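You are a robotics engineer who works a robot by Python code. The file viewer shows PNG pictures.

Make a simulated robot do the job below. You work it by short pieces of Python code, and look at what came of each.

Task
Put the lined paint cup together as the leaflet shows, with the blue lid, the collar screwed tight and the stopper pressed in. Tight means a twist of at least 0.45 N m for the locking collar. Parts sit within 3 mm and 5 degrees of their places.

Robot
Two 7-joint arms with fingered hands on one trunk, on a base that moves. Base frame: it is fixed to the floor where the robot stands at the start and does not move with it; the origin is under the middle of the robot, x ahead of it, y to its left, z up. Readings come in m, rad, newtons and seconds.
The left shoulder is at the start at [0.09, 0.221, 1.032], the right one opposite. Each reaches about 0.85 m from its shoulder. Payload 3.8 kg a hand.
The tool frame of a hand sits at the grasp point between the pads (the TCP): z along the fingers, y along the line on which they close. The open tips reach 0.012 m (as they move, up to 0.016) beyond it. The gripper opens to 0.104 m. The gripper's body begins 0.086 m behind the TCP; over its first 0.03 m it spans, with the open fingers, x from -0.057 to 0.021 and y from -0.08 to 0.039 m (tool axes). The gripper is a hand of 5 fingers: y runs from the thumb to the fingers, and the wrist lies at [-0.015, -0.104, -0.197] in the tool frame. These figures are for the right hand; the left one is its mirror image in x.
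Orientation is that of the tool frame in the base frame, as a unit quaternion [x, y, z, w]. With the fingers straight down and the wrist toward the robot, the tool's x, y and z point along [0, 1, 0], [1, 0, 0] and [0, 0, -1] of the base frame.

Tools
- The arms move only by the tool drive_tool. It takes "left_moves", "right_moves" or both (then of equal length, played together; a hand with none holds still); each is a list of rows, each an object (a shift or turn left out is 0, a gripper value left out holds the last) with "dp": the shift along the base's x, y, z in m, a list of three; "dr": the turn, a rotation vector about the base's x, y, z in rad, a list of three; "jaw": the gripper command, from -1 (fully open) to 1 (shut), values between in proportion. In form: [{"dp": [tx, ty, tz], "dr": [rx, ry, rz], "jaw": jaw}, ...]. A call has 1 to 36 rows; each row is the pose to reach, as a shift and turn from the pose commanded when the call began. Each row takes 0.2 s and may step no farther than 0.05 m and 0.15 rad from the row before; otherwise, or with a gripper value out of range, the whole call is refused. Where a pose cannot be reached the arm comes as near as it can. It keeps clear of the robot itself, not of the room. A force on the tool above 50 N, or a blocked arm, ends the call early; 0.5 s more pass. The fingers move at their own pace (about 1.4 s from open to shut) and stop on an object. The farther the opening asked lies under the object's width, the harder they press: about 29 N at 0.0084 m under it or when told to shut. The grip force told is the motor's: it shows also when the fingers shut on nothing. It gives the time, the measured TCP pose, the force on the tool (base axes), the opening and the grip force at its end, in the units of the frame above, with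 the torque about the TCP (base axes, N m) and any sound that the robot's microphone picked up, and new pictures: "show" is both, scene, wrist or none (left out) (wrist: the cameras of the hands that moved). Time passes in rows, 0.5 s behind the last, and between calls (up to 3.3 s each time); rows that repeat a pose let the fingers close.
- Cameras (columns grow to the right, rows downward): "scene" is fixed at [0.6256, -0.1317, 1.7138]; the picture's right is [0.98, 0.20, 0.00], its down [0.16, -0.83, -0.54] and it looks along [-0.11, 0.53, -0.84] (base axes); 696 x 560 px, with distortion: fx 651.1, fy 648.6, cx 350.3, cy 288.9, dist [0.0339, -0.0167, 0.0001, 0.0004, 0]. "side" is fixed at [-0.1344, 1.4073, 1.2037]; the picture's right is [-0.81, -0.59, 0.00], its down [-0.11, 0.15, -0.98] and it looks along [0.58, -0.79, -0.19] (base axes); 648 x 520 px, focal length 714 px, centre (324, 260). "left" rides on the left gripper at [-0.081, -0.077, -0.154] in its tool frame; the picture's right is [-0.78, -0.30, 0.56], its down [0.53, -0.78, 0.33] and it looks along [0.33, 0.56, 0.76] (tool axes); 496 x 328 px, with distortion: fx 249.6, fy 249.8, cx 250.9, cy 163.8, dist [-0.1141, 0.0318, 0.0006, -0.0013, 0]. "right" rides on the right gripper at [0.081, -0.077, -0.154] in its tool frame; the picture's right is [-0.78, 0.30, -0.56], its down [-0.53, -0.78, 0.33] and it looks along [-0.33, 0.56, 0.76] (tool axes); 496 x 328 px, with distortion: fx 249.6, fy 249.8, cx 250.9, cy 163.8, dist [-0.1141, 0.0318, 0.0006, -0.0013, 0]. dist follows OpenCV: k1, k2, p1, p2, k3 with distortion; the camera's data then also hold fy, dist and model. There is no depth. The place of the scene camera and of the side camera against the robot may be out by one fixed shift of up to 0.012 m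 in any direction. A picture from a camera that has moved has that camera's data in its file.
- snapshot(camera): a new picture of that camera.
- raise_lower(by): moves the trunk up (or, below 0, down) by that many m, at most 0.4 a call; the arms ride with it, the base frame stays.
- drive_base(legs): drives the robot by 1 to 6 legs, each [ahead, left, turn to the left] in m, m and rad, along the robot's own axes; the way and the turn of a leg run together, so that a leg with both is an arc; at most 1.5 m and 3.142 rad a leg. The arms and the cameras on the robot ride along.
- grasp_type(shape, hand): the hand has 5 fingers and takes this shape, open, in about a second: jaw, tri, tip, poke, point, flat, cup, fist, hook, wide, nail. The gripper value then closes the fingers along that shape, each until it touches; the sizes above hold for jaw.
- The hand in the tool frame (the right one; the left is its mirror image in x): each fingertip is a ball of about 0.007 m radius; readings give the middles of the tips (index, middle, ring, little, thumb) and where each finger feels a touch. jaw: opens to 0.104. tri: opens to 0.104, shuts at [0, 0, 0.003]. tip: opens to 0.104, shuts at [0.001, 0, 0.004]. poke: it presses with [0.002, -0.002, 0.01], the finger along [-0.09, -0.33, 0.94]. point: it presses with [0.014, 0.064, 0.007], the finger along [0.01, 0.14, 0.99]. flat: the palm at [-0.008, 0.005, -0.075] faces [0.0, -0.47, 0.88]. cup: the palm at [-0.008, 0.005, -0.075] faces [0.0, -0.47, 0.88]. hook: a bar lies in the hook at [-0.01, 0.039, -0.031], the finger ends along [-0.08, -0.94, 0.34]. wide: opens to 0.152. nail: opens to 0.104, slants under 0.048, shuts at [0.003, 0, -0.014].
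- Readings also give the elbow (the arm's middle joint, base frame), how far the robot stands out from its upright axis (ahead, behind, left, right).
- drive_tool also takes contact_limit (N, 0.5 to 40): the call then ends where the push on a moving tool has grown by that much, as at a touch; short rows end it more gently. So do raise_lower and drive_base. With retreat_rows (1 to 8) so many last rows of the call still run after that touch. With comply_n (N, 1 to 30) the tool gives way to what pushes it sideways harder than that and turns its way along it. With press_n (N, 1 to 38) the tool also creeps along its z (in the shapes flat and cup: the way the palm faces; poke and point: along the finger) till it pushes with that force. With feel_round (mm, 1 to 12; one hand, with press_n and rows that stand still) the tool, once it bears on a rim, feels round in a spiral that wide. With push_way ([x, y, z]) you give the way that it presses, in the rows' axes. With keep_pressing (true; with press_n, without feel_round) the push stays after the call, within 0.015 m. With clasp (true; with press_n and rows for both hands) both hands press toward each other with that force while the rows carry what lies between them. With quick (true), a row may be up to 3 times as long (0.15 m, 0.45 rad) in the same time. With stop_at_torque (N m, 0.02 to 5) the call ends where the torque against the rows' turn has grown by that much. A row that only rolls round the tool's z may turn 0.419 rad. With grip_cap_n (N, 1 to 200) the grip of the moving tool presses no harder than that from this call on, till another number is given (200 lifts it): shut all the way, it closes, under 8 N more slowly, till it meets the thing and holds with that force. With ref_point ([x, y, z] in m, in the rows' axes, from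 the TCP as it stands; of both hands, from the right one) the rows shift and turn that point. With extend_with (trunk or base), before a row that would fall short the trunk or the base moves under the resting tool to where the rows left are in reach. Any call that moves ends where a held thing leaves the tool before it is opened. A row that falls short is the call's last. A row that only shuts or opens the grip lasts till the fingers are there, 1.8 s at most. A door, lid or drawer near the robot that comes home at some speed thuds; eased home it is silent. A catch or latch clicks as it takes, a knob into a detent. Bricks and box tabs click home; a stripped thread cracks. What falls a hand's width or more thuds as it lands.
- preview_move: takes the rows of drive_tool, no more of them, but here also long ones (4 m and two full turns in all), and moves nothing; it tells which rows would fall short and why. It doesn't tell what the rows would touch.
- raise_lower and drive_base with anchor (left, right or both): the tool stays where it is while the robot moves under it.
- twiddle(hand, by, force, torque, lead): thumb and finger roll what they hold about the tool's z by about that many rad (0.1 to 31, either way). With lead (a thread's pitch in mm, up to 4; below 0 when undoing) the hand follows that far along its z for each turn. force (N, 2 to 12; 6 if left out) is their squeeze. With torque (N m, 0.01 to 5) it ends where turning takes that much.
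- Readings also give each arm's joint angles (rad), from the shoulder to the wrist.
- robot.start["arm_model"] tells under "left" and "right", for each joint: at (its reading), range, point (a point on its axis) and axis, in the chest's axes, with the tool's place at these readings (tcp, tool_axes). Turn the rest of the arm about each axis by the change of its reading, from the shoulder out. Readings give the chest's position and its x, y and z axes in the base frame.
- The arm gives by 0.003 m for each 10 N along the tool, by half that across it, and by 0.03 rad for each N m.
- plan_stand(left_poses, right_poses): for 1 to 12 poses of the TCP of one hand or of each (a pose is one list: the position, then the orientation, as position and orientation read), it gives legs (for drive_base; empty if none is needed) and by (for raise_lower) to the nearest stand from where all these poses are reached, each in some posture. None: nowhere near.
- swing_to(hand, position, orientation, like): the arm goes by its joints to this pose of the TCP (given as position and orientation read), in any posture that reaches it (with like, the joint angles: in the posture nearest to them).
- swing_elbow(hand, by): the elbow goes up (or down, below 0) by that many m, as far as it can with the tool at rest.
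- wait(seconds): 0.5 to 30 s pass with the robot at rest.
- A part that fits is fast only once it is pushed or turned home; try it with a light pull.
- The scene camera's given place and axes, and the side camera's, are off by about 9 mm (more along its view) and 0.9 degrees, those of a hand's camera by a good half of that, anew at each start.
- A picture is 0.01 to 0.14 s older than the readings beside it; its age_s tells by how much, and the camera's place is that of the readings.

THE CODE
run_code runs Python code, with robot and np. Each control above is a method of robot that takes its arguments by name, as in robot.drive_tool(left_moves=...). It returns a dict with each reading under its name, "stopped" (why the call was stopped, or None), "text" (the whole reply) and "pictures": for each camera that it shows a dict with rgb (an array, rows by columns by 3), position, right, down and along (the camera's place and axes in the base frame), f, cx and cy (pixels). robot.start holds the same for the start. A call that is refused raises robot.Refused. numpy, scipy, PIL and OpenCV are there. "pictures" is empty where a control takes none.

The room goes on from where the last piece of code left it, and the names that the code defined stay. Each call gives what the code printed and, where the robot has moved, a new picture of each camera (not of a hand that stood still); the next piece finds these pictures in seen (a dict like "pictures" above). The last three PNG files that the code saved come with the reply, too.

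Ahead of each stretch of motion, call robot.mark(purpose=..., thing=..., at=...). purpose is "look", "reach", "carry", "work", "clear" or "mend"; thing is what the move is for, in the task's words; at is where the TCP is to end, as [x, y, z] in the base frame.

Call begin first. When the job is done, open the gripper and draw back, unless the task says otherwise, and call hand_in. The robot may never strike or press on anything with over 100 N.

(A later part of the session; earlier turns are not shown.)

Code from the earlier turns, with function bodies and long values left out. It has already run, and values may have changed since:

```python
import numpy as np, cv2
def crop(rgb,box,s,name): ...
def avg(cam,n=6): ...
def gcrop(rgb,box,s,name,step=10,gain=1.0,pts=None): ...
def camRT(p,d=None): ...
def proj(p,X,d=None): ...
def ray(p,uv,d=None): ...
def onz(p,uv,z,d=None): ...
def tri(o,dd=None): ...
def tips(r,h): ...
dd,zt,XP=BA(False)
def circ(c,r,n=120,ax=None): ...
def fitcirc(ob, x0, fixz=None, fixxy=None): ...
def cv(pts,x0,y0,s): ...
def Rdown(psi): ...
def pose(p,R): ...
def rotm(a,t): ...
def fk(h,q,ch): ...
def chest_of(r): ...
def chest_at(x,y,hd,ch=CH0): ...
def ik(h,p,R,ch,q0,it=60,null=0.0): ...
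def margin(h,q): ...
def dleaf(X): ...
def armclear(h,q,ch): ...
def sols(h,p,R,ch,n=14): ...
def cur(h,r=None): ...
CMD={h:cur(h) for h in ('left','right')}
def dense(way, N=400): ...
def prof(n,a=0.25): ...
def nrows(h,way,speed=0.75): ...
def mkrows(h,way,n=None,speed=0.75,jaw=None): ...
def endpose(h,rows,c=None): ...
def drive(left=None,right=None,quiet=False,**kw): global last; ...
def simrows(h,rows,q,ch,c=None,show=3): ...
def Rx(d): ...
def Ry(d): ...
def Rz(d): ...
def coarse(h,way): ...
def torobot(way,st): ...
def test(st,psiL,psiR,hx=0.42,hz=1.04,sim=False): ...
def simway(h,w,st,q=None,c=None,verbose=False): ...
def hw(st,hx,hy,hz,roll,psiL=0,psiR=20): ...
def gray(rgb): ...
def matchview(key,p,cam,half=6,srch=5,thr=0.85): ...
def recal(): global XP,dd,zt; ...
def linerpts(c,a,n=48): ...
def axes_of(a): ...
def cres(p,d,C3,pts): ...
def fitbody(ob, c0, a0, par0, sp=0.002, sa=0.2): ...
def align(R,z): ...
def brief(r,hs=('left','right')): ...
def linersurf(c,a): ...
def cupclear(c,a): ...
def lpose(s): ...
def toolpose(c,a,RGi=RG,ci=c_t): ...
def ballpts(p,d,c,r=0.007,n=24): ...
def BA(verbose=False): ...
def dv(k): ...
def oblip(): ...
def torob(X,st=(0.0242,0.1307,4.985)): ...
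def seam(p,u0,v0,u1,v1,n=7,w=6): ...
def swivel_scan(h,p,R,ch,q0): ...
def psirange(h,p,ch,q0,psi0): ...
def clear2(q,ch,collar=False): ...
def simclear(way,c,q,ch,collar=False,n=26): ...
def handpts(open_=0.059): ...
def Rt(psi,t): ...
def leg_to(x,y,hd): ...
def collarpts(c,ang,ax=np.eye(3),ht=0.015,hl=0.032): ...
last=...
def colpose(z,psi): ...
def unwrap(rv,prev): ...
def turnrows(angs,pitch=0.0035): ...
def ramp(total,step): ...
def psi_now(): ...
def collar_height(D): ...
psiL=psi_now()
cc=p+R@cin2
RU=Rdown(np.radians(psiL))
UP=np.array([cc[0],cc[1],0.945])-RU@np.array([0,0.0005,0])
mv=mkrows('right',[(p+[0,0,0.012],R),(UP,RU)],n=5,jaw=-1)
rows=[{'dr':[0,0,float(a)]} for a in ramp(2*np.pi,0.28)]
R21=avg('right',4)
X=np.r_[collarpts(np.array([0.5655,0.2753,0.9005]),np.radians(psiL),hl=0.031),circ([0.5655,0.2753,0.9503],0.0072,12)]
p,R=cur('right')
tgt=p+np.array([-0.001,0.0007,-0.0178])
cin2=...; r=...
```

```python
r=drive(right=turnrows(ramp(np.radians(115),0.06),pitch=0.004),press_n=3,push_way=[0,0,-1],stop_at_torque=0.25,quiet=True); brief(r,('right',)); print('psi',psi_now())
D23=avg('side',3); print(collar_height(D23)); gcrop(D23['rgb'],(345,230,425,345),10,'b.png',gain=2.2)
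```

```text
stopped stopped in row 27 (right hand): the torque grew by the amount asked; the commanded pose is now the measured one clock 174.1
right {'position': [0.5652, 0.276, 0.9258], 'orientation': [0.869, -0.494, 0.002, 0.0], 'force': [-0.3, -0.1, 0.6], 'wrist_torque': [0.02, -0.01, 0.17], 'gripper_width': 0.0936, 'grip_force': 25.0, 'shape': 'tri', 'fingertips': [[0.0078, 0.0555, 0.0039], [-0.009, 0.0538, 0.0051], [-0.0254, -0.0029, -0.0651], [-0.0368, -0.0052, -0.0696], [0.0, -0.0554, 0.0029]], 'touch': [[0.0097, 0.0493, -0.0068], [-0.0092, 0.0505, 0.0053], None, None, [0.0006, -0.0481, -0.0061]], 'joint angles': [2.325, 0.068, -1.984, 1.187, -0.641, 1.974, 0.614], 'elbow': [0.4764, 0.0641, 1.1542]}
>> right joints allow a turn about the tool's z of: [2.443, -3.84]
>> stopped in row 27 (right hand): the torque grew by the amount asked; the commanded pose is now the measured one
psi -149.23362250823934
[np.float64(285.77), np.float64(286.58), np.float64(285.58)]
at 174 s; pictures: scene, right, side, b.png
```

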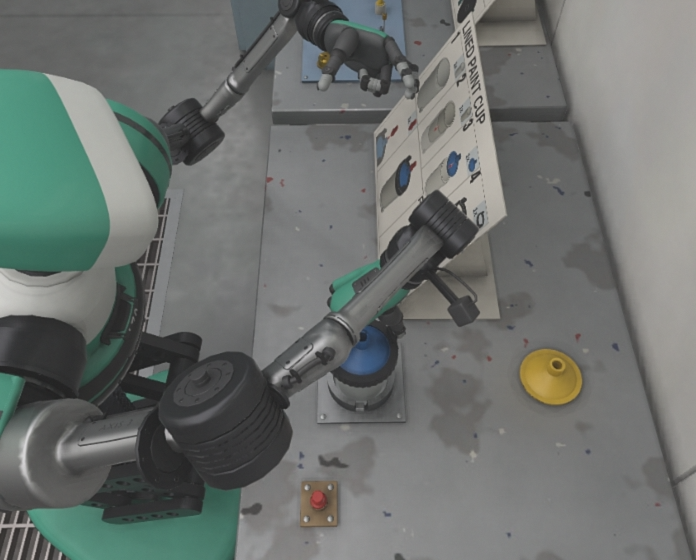

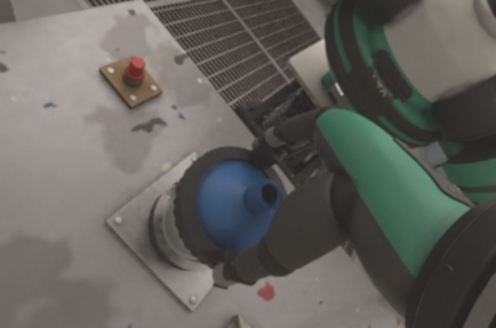

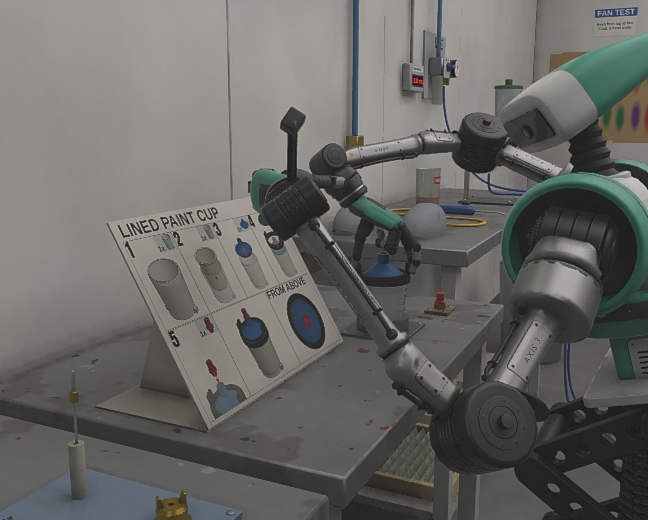

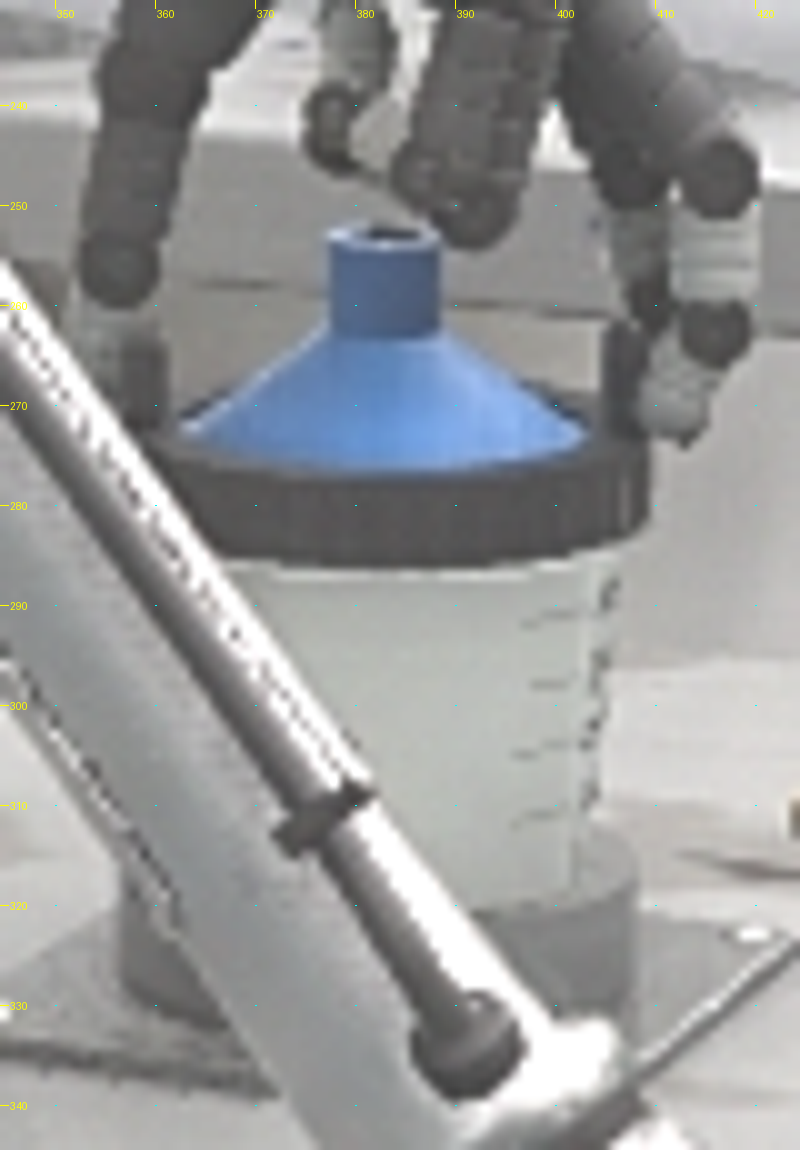

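```python
for k in range(5):
    t0=last['right_wrist_torque'][2]
    r=drive(right=turnrows(np.arange(1,9)*0.02,pitch=0.004),stop_at_torque=float(max(0.1,0.66-t0)),quiet=True)
    print(k,r['stopped'],r['right_wrist_torque'],r['right_force'],'psi',round(psi_now(),1),r['right_touch'],[l for l in r['text'].split('\n') if 'sound' in l or 'hear' in l or 'micro' in l])
    if r['stopped'] or r['right_wrist_torque'][2]>0.58: break
brief(r,('right',))
```

```text
0 None [-0.01, -0.06, 0.58] [-0.7, -0.5, 1.6] psi -157.6 [[0.0088, 0.0488, -0.0069], [-0.0095, 0.0498, 0.0053], None, None, [0.0005, -0.0475, -0.0078]] []
1 stopped in row 4 (right hand): the torque grew by the amount asked; the commanded pose is now the measured one [-0.02, -0.02, 0.49] [-0.8, 0.9, 0.8] psi -159.1 [[0.0081, 0.0484, -0.0067], [-0.0083, 0.0496, 0.0053], None, None, [0.0013, -0.0489, -0.007]] []
stopped stopped in row 4 (right hand): the torque grew by the amount asked; the commanded pose is now the measured one clock 179.7
right {'position': [0.5652, 0.2763, 0.9258], 'orientation': [0.824, -0.567, 0.002, 0.002], 'force': [-0.8, 0.9, 0.8], 'wrist_torque': [-0.02, -0.02, 0.49], 'gripper_width': 0.0937, 'grip_force': 24.9, 'shape': 'tri', 'fingertips': [[0.0076, 0.0551, 0.0048], [-0.009, 0.0538, 0.0051], [-0.0254, -0.0029, -0.0651], [-0.0368, -0.0052, -0.0696], [0.0007, -0.0547, 0.0031]], 'touch': [[0.0081, 0.0484, -0.0067], [-0.0083, 0.0496, 0.0053], None, None, [0.0013, -0.0489, -0.007]], 'joint angles': [2.318, 0.098, -1.991, 1.183, -0.578, 1.93, 0.757], 'elbow': [0.479, 0.0523, 1.1527]}
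>> right joints allow a turn about the tool's z of: [2.269, -4.014]
>> stopped in row 4 (right hand): the torque grew by the amount asked; the commanded pose is now the measured one
at 180 s; pictures: scene, right, side
```

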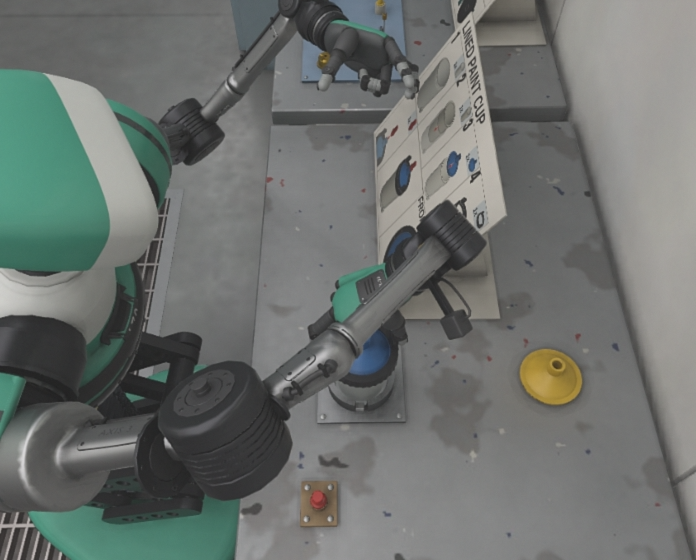

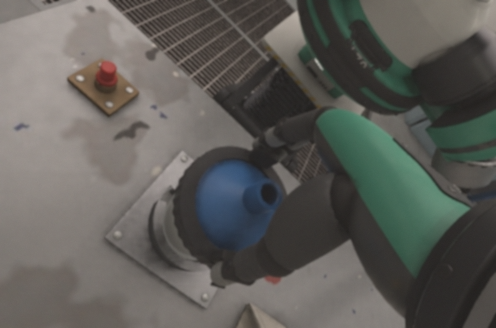

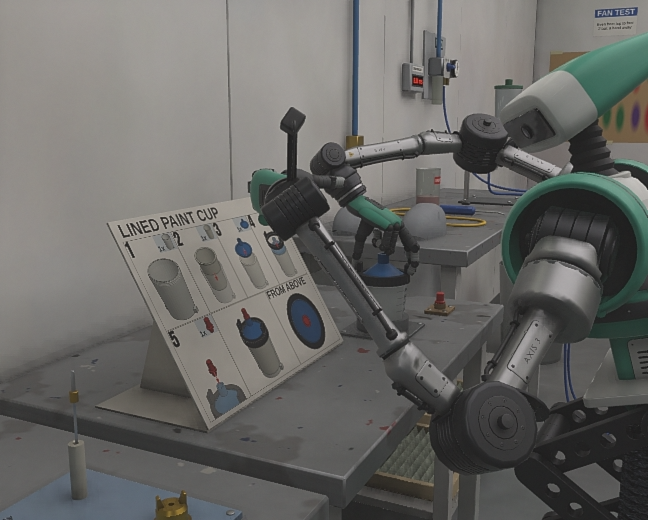

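```python
p,R=cur('right'); CMD['right']=(p,R); psiT=psi_now()
STP=XP['stop'].copy(); PS=-10; RS=Rdown(np.radians(PS))
PRE=np.array([STP[0],STP[1],0.872])
w=[(p+[0,0,0.02],R),(p+[-0.001,-0.012,0.048],Rdown(np.radians(psiT+22))),(np.array([0.548,0.15,0.955]),Rdown(np.radians(-65))),(PRE+[0,0.002,0.02],Rdown(np.radians(PS-6))),(PRE,RS)]
mv=mkrows('right',w,speed=0.8,jaw=lambda s:-1+1.3*min(1,max(0,(s-0.3)/0.55)))
rows=[{'jaw':-1.0},{'jaw':-1.0}]+mv
pv=robot.preview_move(right_moves=rows)['text']; print(len(rows),pv)
q=np.array(last['right_joint angles']); simrows('right',rows,q,chest_of(last),show=4)
if pv.startswith('every row') and len(rows)<=36:
    robot.mark(purpose='reach',thing='stopper',at=[float(STP[0]),float(STP[1]),0.8365])
    r=drive(right=rows,quiet=True); brief(r,('right',)); print(PRE)
    R24=avg('right',4); D24=avg('side',4); S24=avg('scene',3); r24=last; matchview('R24',R24,'right')
    X=np.r_[circ(STP,0.0078,12),circ(STP+[0,0,-0.016],0.0105,12)]
    gcrop(R24['rgb'],(170,150,290,270),8,'a.png',gain=1.6,pts=proj(R24,X,dd['right']))
    gcrop(D24['rgb'],(415,262,465,320),18,'b.png',gain=1.9,pts=proj(D24,X,dd['side']))
    gcrop(S24['rgb'],(310,300,415,425),8,'c.png',gain=1.6)
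```

```text
31 right hand would fall short: row 28, 29, 30, 31 (row 28: joint 4 at its end (1 is at the shoulder); short by 0.006 m and 0.035 rad; the last pose is in reach with the trunk moved by 0.05 m; with extend_with the robot looks for a place from which the rows are in reach)
right fingertips at the last pose, as now bent (base frame): [[0.595, 0.086, 0.868], [0.591, 0.069, 0.867], [0.531, 0.064, 0.937], [0.528, 0.053, 0.942], [0.486, 0.099, 0.869]]
3 [0.565 0.276 0.942] err 0.0000 [ 2.31  0.11 -1.93  1.17 -0.6   1.97  0.79] elb [0.48 0.05 1.15] leaf 0.075
7 [0.564 0.267 0.973] err 0.0000 [ 2.55 -0.02 -2.2   1.17 -0.47  2.01  0.34] elb [0.44 0.08 1.21] leaf 0.097
11 [0.561 0.238 0.972] err 0.0000 [ 2.59  0.08 -2.11  1.4  -0.74  2.    0.01] elb [0.44 0.05 1.22] leaf 0.127
15 [0.554 0.191 0.965] err 0.0000 [ 2.64  0.29 -2.03  1.75 -1.02  1.94 -0.28] elb [ 0.43 -0.01  1.22] leaf 0.152
19 [0.548 0.148 0.954] err 0.0000 [ 2.66  0.55 -1.98  2.07 -1.31  1.87 -0.61] elb [ 0.42 -0.08  1.21] leaf 0.185
23 [0.542 0.111 0.93 ] err 0.0000 [ 2.59  0.87 -1.93  2.36 -1.62  1.78 -1.  ] elb [ 0.4  -0.16  1.16] leaf 0.228
27 [0.539 0.09  0.892] err 0.0055 [ 2.33  1.16 -1.8   2.51 -1.92  1.65 -1.43] elb [ 0.37 -0.22  1.09] leaf 0.257
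30 [0.539 0.088 0.872] err 0.0128 [ 1.7   1.2  -1.25  2.51 -2.09  1.73 -1.63] elb [ 0.38 -0.22  1.02] leaf 0.255
at 182 s; pictures: scene, side
```

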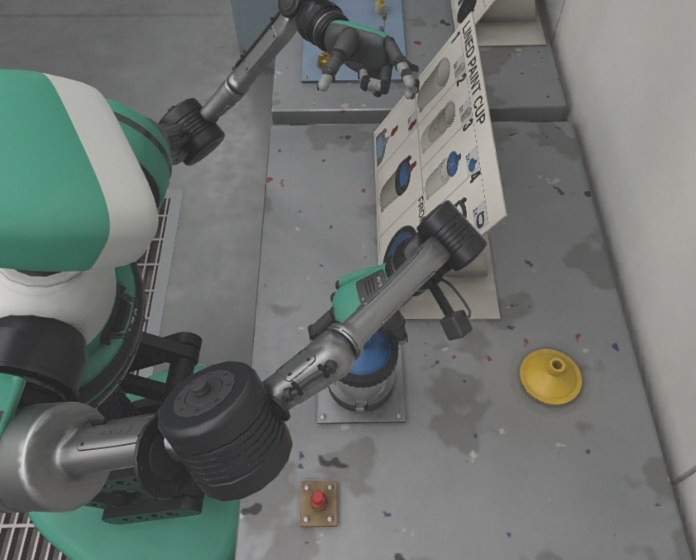

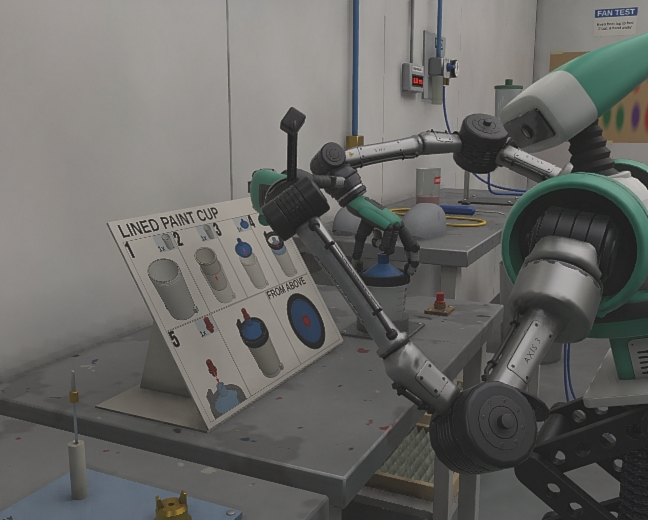

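```python
PS=-70; RS=Rdown(np.radians(PS))
w=[(p+[0,0,0.02],R),(p+[-0.001,-0.012,0.048],Rdown(np.radians(psiT+15))),(np.array([0.548,0.15,0.955]),Rdown(np.radians(-98))),(PRE+[0,0.002,0.02],Rdown(np.radians(PS-4))),(PRE,RS)]
mv=mkrows('right',w,speed=0.7,jaw=lambda s:-1+1.3*min(1,max(0,(s-0.3)/0.55)))
rows=[{'jaw':-1.0},{'jaw':-1.0}]+mv
pv=robot.preview_move(right_moves=rows+coarse('right',[(PRE+[0,0,-0.036],RS)]))['text']; print(len(rows),pv)
if pv.startswith('every row') and len(rows)<=36:
    robot.mark(purpose='reach',thing='stopper',at=[float(STP[0]),float(STP[1]),0.8365])
    r=drive(right=rows,quiet=True); brief(r,('right',)); print(PRE)
    R24=avg('right',4); D24=avg('side',4); S24=avg('scene',3); r24=last; matchview('R24',R24,'right')
    X=np.r_[circ(STP,0.0078,12),circ(STP+[0,0,-0.016],0.0105,12)]
    gcrop(R24['rgb'],(170,150,290,270),8,'a.png',gain=1.6,pts=proj(R24,X,dd['right']))
    gcrop(D24['rgb'],(415,262,465,320),18,'b.png',gain=1.9,pts=proj(D24,X,dd['side']))
    gcrop(D24['rgb'],(345,235,425,340),10,'c.png',gain=2.0)
```

```text
22 every row is in reach
right fingertips at the last pose, as now bent (base frame): [[0.565, 0.039, 0.832], [0.549, 0.034, 0.831], [0.515, 0.084, 0.901], [0.503, 0.081, 0.906], [0.522, 0.14, 0.833]]
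stopped None clock 189.9
right {'position': [0.539, 0.0868, 0.8727], 'orientation': [0.986, 0.166, 0.0, 0.0], 'force': [-0.1, -0.3, 0.3], 'wrist_torque': [0.01, 0.0, -0.01], 'gripper_width': 0.0335, 'grip_force': 0.1, 'shape': 'tri', 'fingertips': [[0.009, 0.0255, 0.0052], [-0.0092, 0.0251, 0.0048], [-0.0247, -0.0069, -0.0555], [-0.0372, -0.0073, -0.062], [-0.0007, -0.0263, 0.0028]], 'joint angles': [2.639, 0.674, -2.208, 2.248, -1.429, 1.738, -0.456], 'elbow': [0.4159, -0.1179, 1.1884]}
>> right joints allow a turn about the tool's z of: [3.84, -0.698]
[0.53948987 0.08785463 0.872     ]
R24 6 matches; mean off [ 0.98 -0.59] sd [0.38 0.43]
at 191 s; pictures: scene, right, side, a.png, b.png, c.png
```

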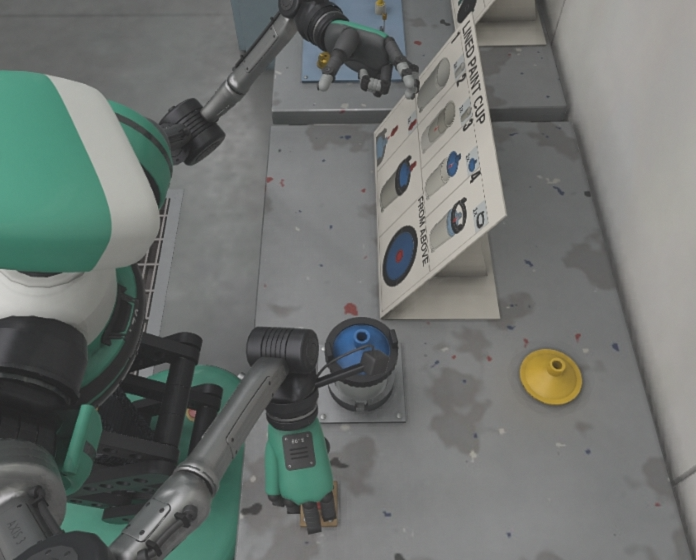

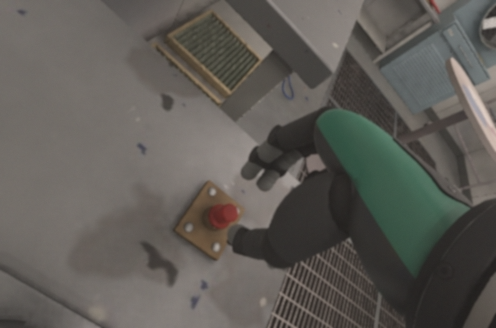

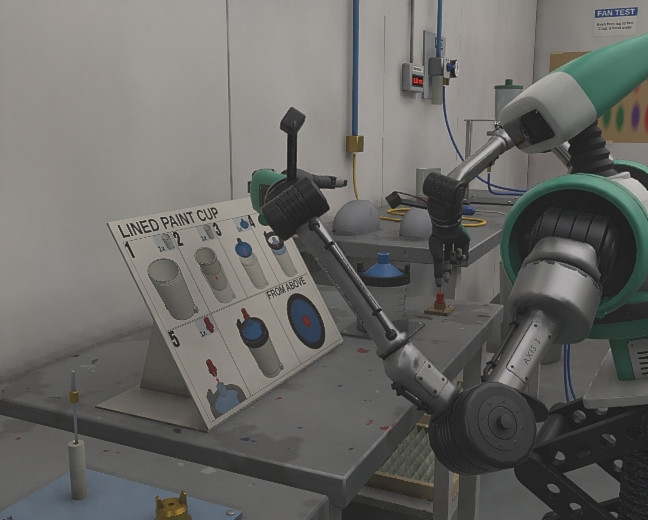

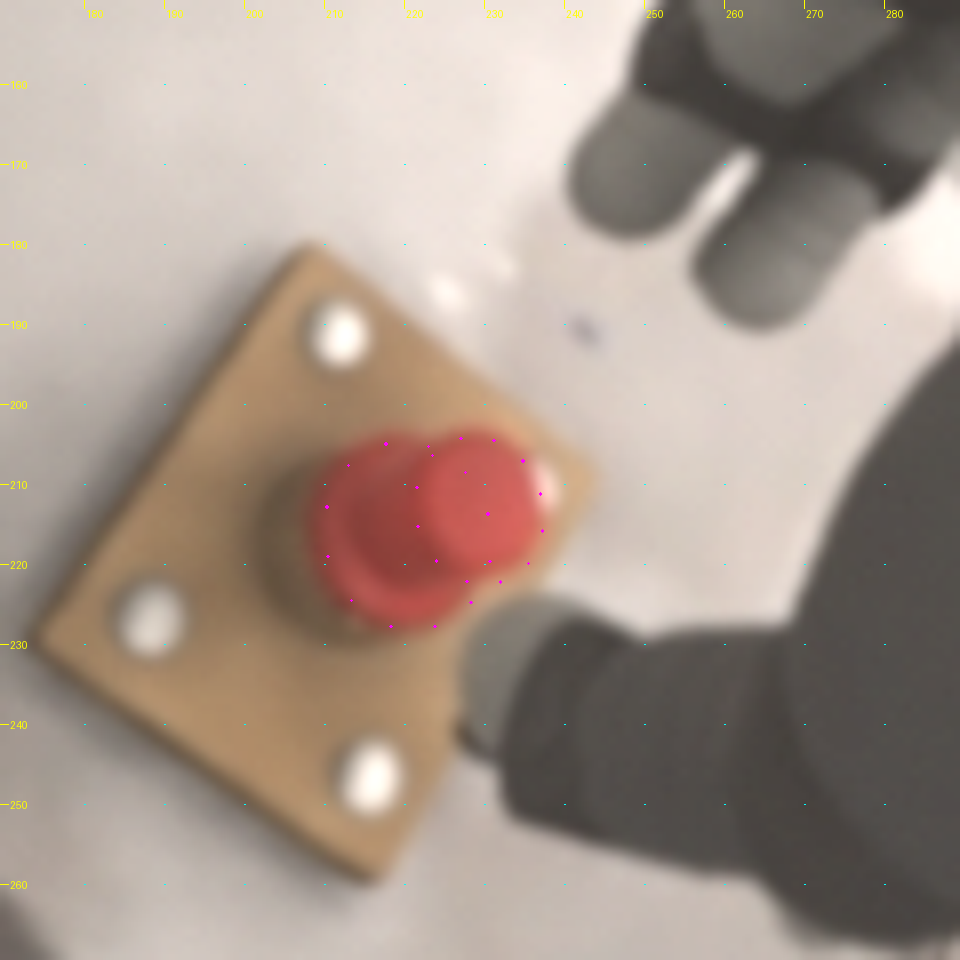

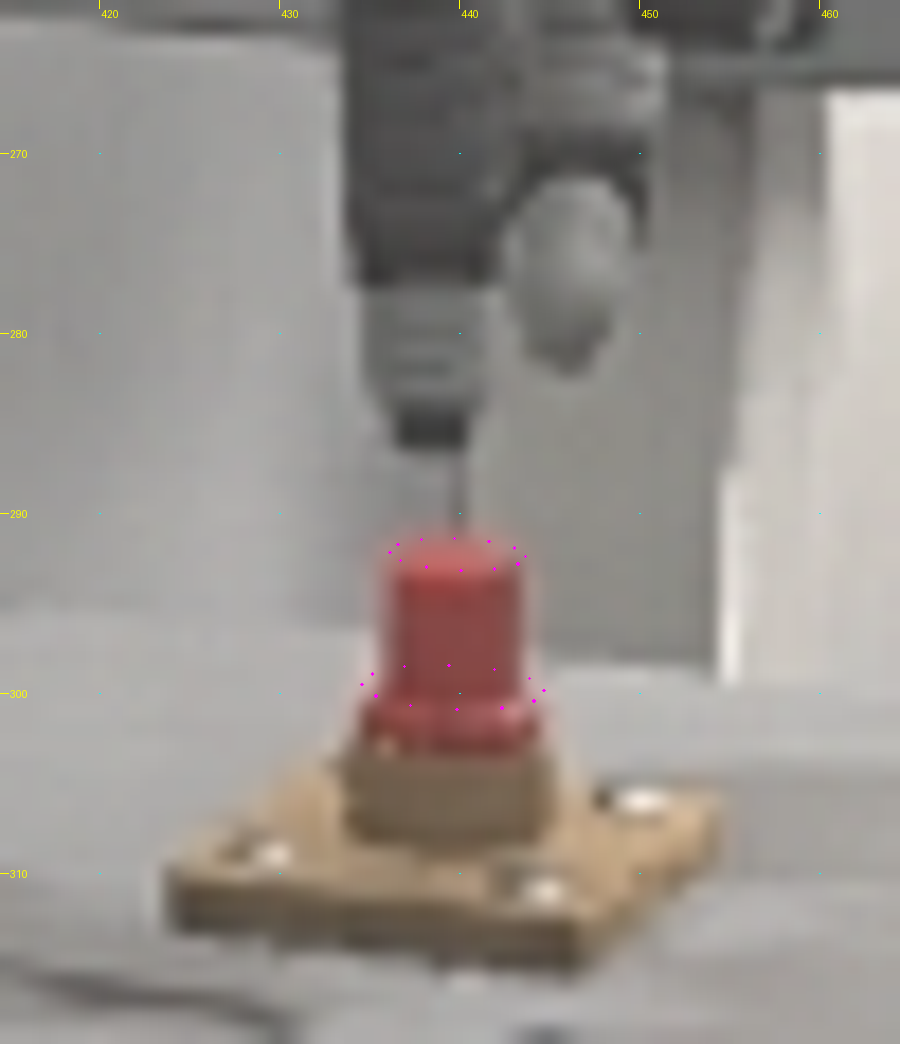

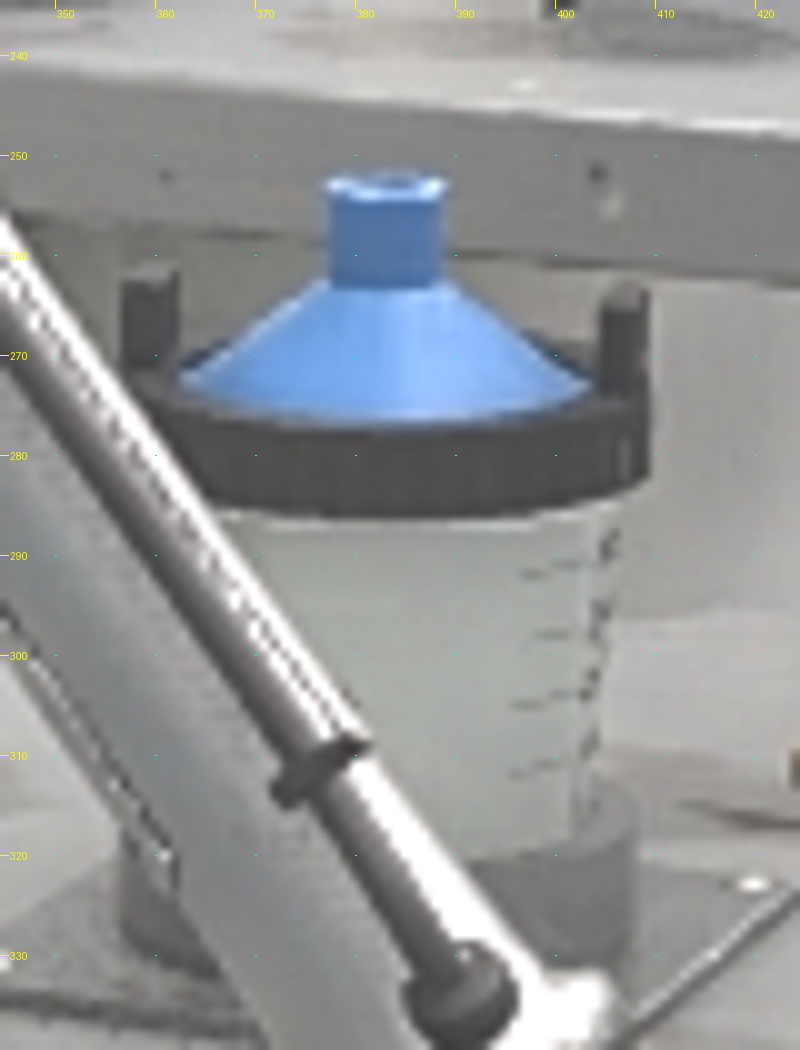

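```python
p,R=cur('right'); CMD['right']=(p,R)
tgt=np.array([p[0]+0.0004,p[1]+0.0005,0.8352])
robot.mark(purpose='reach',thing='stopper',at=tgt.tolist())
r=drive(right=mkrows('right',[(tgt+[0,0,0.02],R),(tgt,R)],n=6,jaw=0.35),quiet=True); print(r['stopped'],r['right_position'],r['right_force'],r.get('right_touch'),r['right_gripper_width'])
r=drive(right=[{'jaw':1.0}]*3,grip_cap_n=20,quiet=True); brief(r,('right',))
R25=avg('right',4); gcrop(R25['rgb'],(195,145,305,255),9,'a.png',gain=1.8,pts=proj(R25,X,dd['right']))
```

```text
None [0.5407, 0.0894, 0.8353] [0.5, -0.2, 0.8] None 0.0324
stopped None clock 194.3
right {'position': [0.5416, 0.0895, 0.8355], 'orientation': [0.986, 0.166, 0.0, 0.0], 'force': [1.5, -1.6, 2.7], 'mean force': [-0.22, -0.23, 1.04], 'wrist_torque': [-0.02, -0.04, 0.02], 'gripper_width': 0.0058, 'grip_force': 15.2, 'shape': 'tri', 'fingertips': [[0.0102, 0.0053, 0.0024], [-0.009, 0.0115, 0.0038], [-0.025, -0.006, -0.0642], [-0.0367, -0.0067, -0.0693], [-0.0003, -0.0103, 0.0008]], 'touch': [[0.0043, 0.0043, 0.0041], [-0.0069, 0.0087, 0.0054], None, None, [0.0014, -0.0072, 0.0034]], 'joint angles': [2.56, 0.646, -2.244, 2.251, -1.501, 1.688, -0.396], 'elbow': [0.433, -0.1084, 1.1775]}
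>> right joints allow a turn about the tool's z of: [3.84, -0.698]
at 195 s; pictures: scene, right, side, a.png
```

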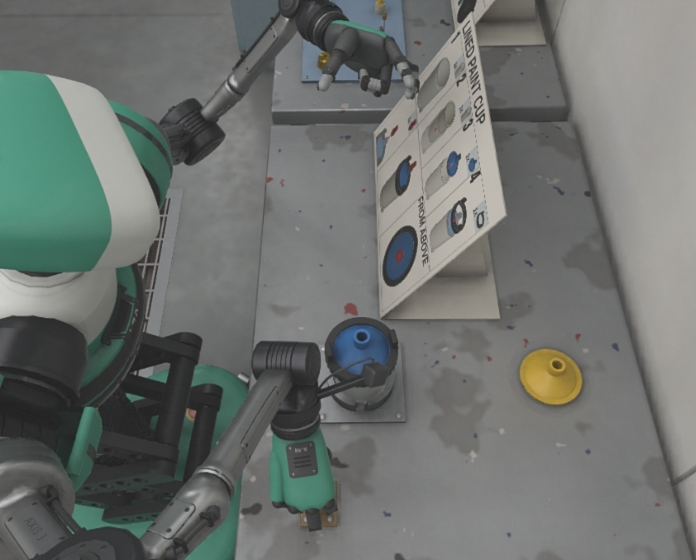

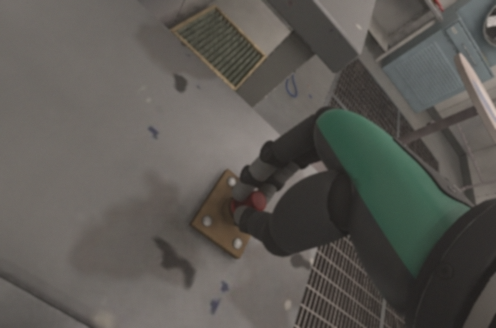

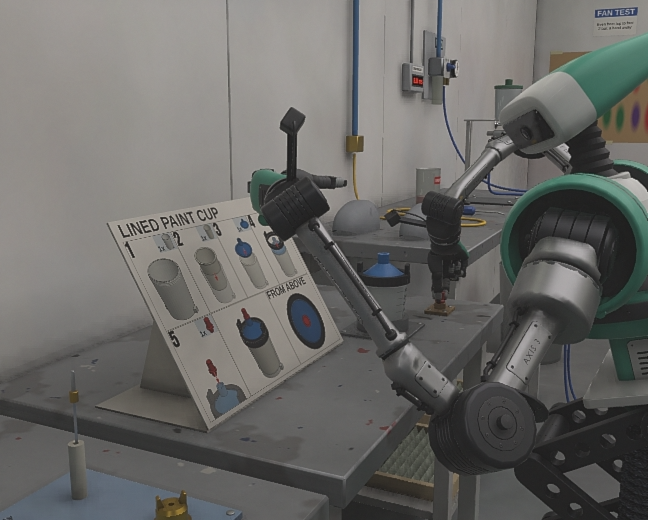

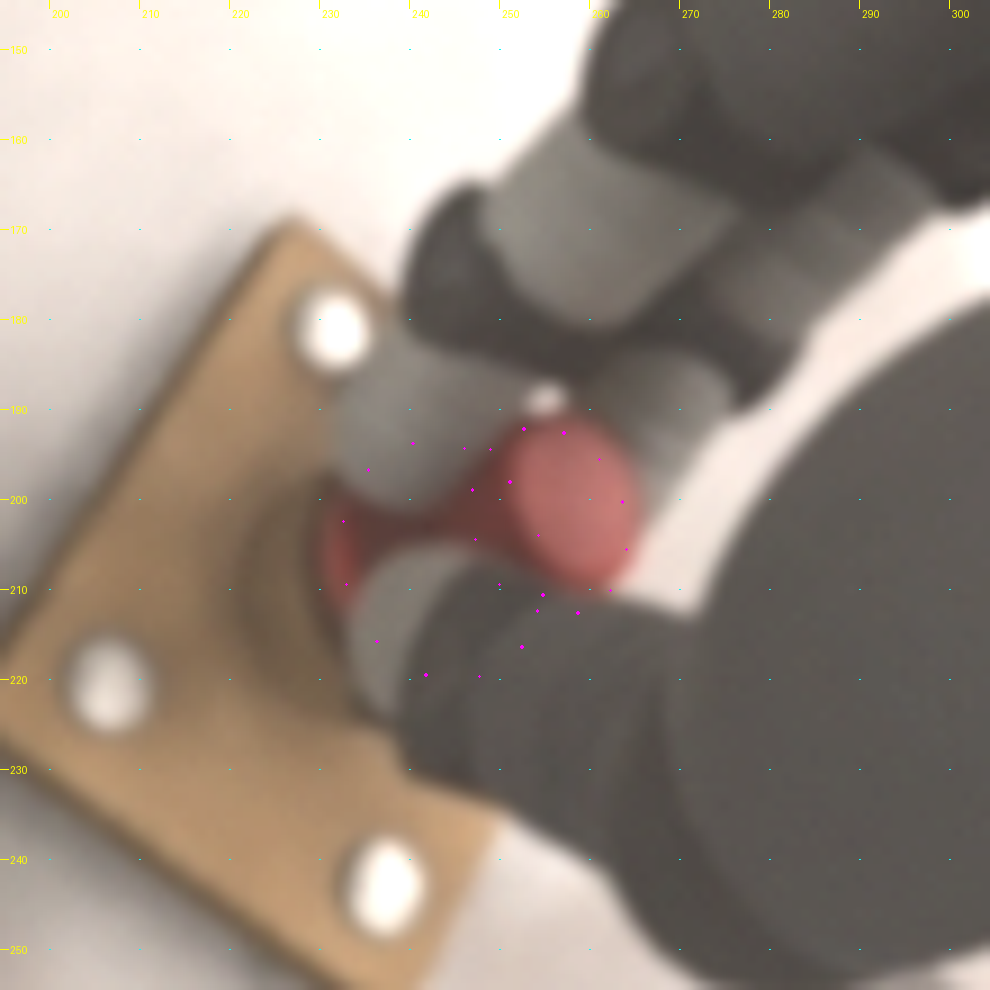

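```python
p,R=cur('right'); CMD['right']=((p+CMD['right'][0])/2,R); p0=CMD['right'][0]
SP=np.array([0.5653,0.2755,0.9503]); RI=Rdown(np.radians(15)); sin_=np.array([-0.002,0.001,0])
PRE=SP+[0,0,0.045]-RI@sin_
w=[(p0+[0,0,0.03],R),(p0+[0.002,0.01,0.07],Rdown(np.radians(-62))),(np.array([0.555,0.19,0.985]),Rdown(np.radians(-20))),(PRE+[-0.002,-0.02,0.008],Rdown(np.radians(9))),(PRE,RI)]
rows=mkrows('right',w,speed=0.55)
pv=robot.preview_move(right_moves=rows)['text']; print(len(rows),pv)
if pv.startswith('every row'):
    robot.mark(purpose='carry',thing='stopper',at=(SP+[0,0,0.016]).tolist())
    r=drive(right=rows,quiet=True); brief(r,('right',)); print(PRE)
    R26=avg('right',4); D26=avg('side',5); S26=avg('scene',4); L26=avg('left',5); r26=last; matchview('R26',R26,'right')
    p,R=cur('right'); top=p+R@(sin_+[0,0,-0.0057])
    X=np.r_[circ(top,0.0078,12),circ(top+[0,0,-0.0175],0.011,12),circ(SP,0.0072,12),circ(SP,0.0114,12)]
    gcrop(R26['rgb'],(190,155,290,255),10,'a.png',gain=1.7,pts=proj(R26,X,dd['right']))
    gcrop(D26['rgb'],(358,212,410,270),18,'b.png',gain=2.0,pts=proj(D26,X,dd['side']))
    gcrop(S26['rgb'],(330,295,395,360),14,'c.png',gain=1.5,pts=proj(S26,X,dd['scene']))
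```

```text
25 every row is in reach
right fingertips at the last pose, as now bent (base frame): [[0.565, 0.286, 0.991], [0.576, 0.265, 0.991], [0.566, 0.252, 1.06], [0.567, 0.24, 1.064], [0.555, 0.276, 0.993]]
stopped None clock 202.1
right {'position': [0.5645, 0.2781, 0.9924], 'orientation': [0.608, 0.794, 0.001, -0.003], 'force': [-0.5, -0.5, 0.3], 'wrist_torque': [-0.02, -0.03, -0.02], 'gripper_width': 0.0044, 'grip_force': 20.3, 'shape': 'tri', 'fingertips': [[0.0078, -0.0035, 0.0013], [-0.0114, 0.0097, 0.0038], [-0.0252, -0.0035, -0.066], [-0.0374, -0.0062, -0.0705], [0.0015, -0.0097, 0.0021]], 'touch': [None, [-0.0097, 0.0081, 0.0033], None, None, [0.0002, -0.0061, 0.0023]], 'joint angles': [2.557, 0.597, -1.742, 2.072, -1.587, 1.34, -1.78], 'elbow': [0.4304, -0.0888, 1.192]}
>> right joints allow a turn about the tool's z of: [4.538, -0.873]
[0.56381644 0.27717303 0.9953    ]
R26 14 matches; mean off [ 0.01 -0.25] sd [0.15 0.24]
at 203 s; pictures: scene, right, side, a.png, b.png, c.png
```

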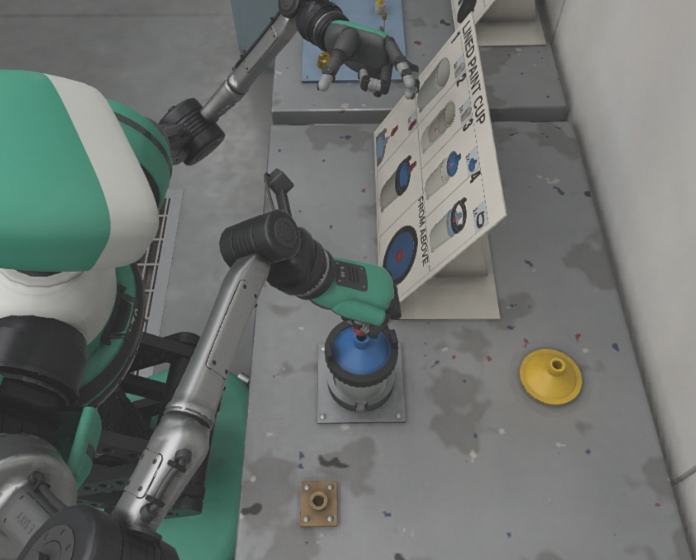

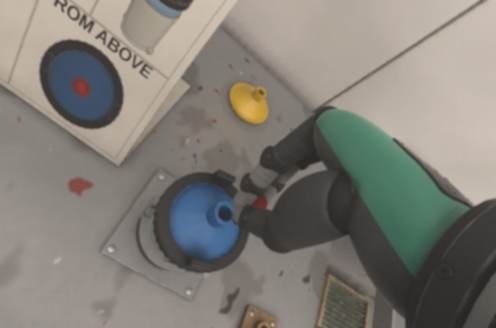

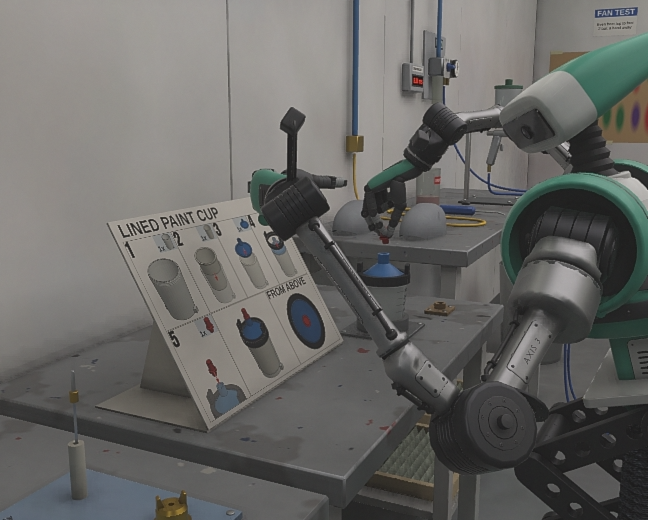

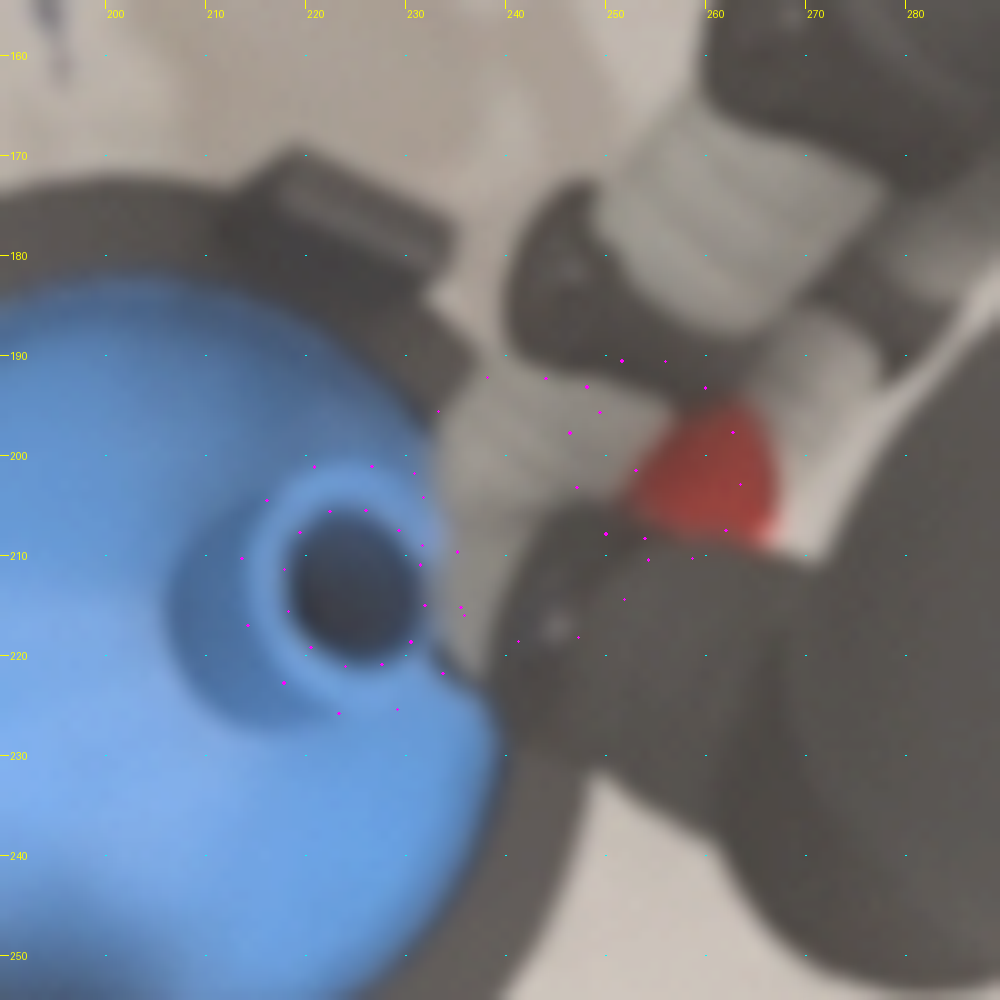

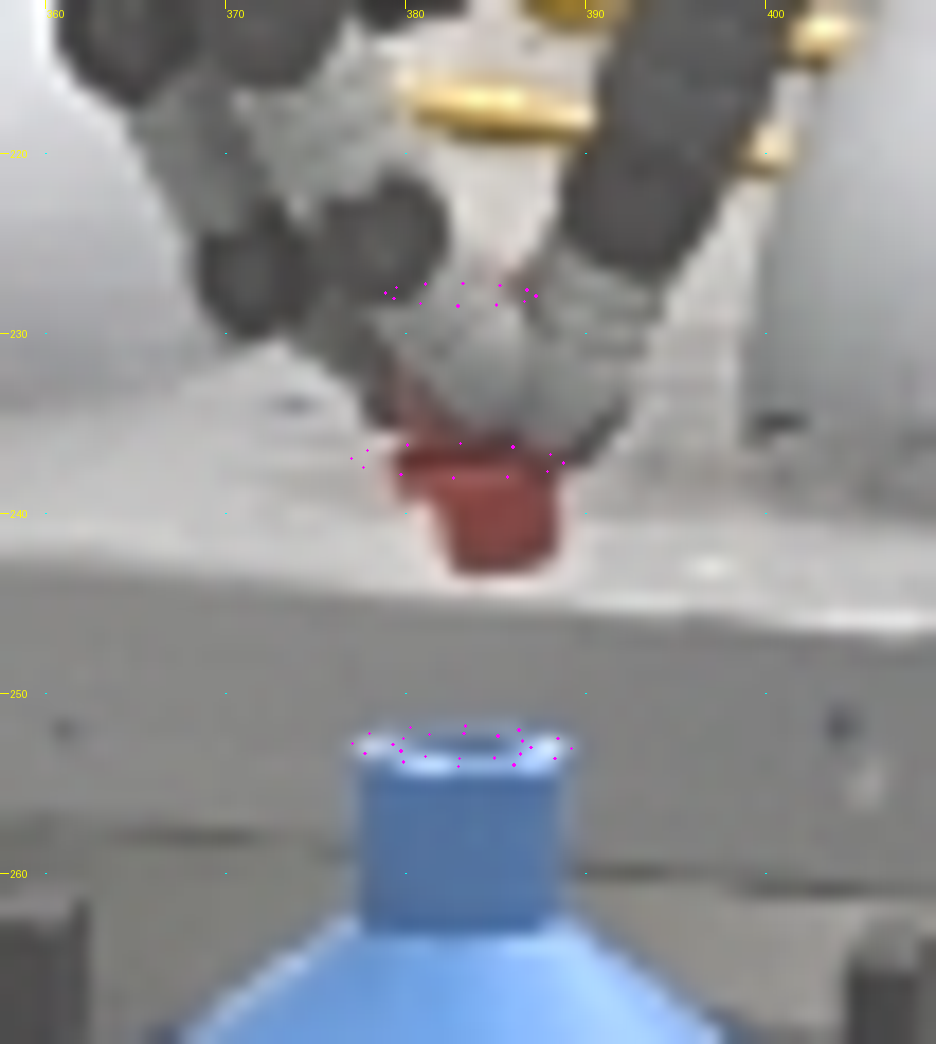

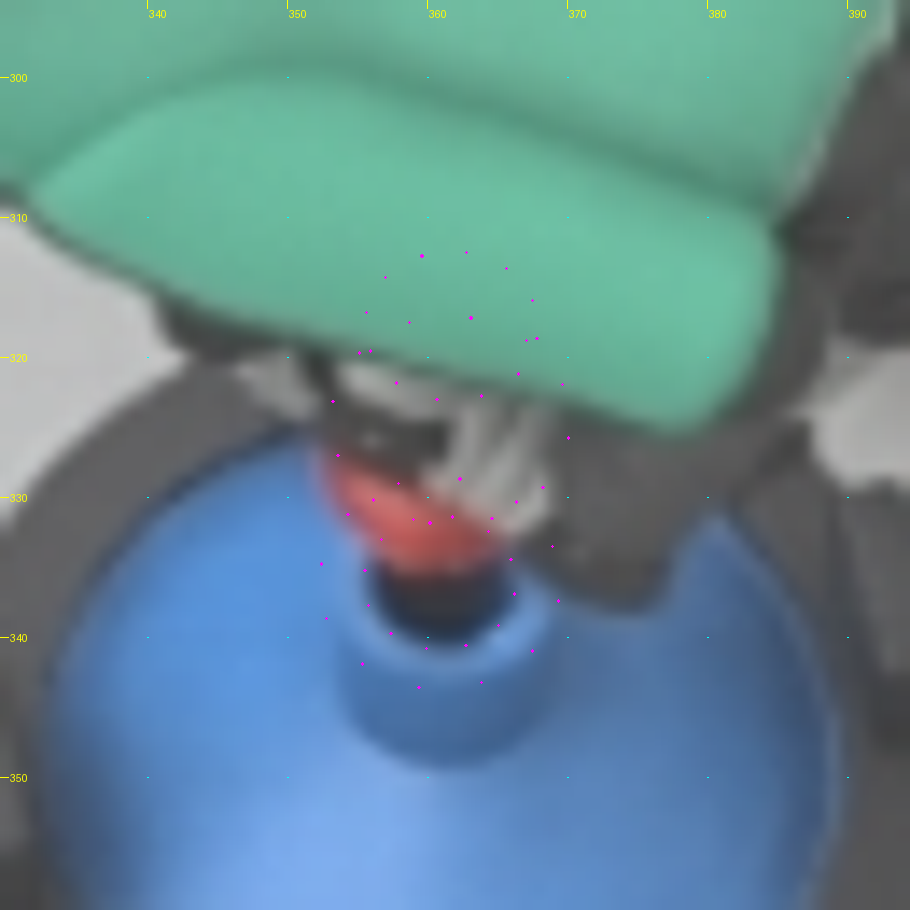

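```python
def redstats(p,box):
    a=p['rgb'][box[1]:box[3],box[0]:box[2]].astype(float); w=np.clip((a[...,0]-1.35*a[...,1]-4)/15,0,1)*(a[...,0]>a[...,2])
    v,u=np.mgrid[box[1]:box[3],box[0]:box[2]]; return np.array([(w*u).sum()/w.sum(),(w*v).sum()/w.sum(),w.sum()]).round(2)
R27=avg('right',2); D27=avg('side',2); S27=avg('scene',2)
cmp_=[(redstats(a,b_),redstats(c,b_)) for a,c,b_ in ((R26,R27,(235,180,285,225)),(D26,D27,(372,225,398,250)),(S26,S27,(345,320,375,342)))]
print(cmp_)
same=all(np.abs(a[:2]-b_[:2]).max()<0.6 for a,b_ in cmp_)
if same:
    p,R=cur('right'); CMD['right']=(p,R); sh=np.array([0.0005,0.0043,0])
    robot.mark(purpose='carry',thing='stopper',at=(p+sh+[0,0,-0.029]).tolist())
    r=drive(right=mkrows('right',[(p+sh+[0,0,-0.010],R),(p+sh+[0,0,-0.031],R)],n=12),contact_limit=4,quiet=True); brief(r,('right',))
    R27=avg('right',3); D27=avg('side',4); S27=avg('scene',3)
gcrop(R27['rgb'],(190,155,290,255),10,'a.png',gain=1.7)
gcrop(D27['rgb'],(358,222,410,280),18,'b.png',gain=2.0)
gcrop(S27['rgb'],(330,295,395,360),14,'c.png',gain=1.5)
```

```text
[(array([260.81, 202.65, 130.21]), array([260.55, 202.57, 118.61])), (array([384.38, 239.31,  24.44]), array([384.18, 239.21,  26.54])), (array([358.72, 331.88,  43.69]), array([358.86, 332.06,  47.71]))]
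stopped stopped in row 12 (right hand): the force on the tool changed by as much as was asked; the commanded pose now lies on the row's line, as far along as the tool got clock 208.7
right {'position': [0.565, 0.2822, 0.9661], 'orientation': [0.608, 0.794, 0.002, -0.002], 'force': [0.1, 0.2, 2.1], 'wrist_torque': [-0.01, -0.04, 0.0], 'gripper_width': 0.0022, 'grip_force': 18.1, 'shape': 'tri', 'fingertips': [[0.0059, -0.0067, 0.0], [-0.0075, 0.0122, 0.0045], [-0.0252, -0.0035, -0.066], [-0.0374, -0.0062, -0.0705], [-0.0005, -0.011, 0.0032]], 'touch': [None, [-0.0068, 0.0092, 0.006], None, None, [-0.0007, -0.0064, 0.0036]], 'joint angles': [2.517, 0.588, -1.775, 2.107, -1.655, 1.311, -1.726], 'elbow': [0.4366, -0.086, 1.1876]}
>> right joints allow a turn about the tool's z of: [4.712, -0.873]
>> stopped in row 12 (right hand): the force on the tool changed by as much as was asked; the commanded pose now lies on the row's line, as far along as the tool got
at 209 s; pictures: scene, right, side, a.png, b.png, c.png
```

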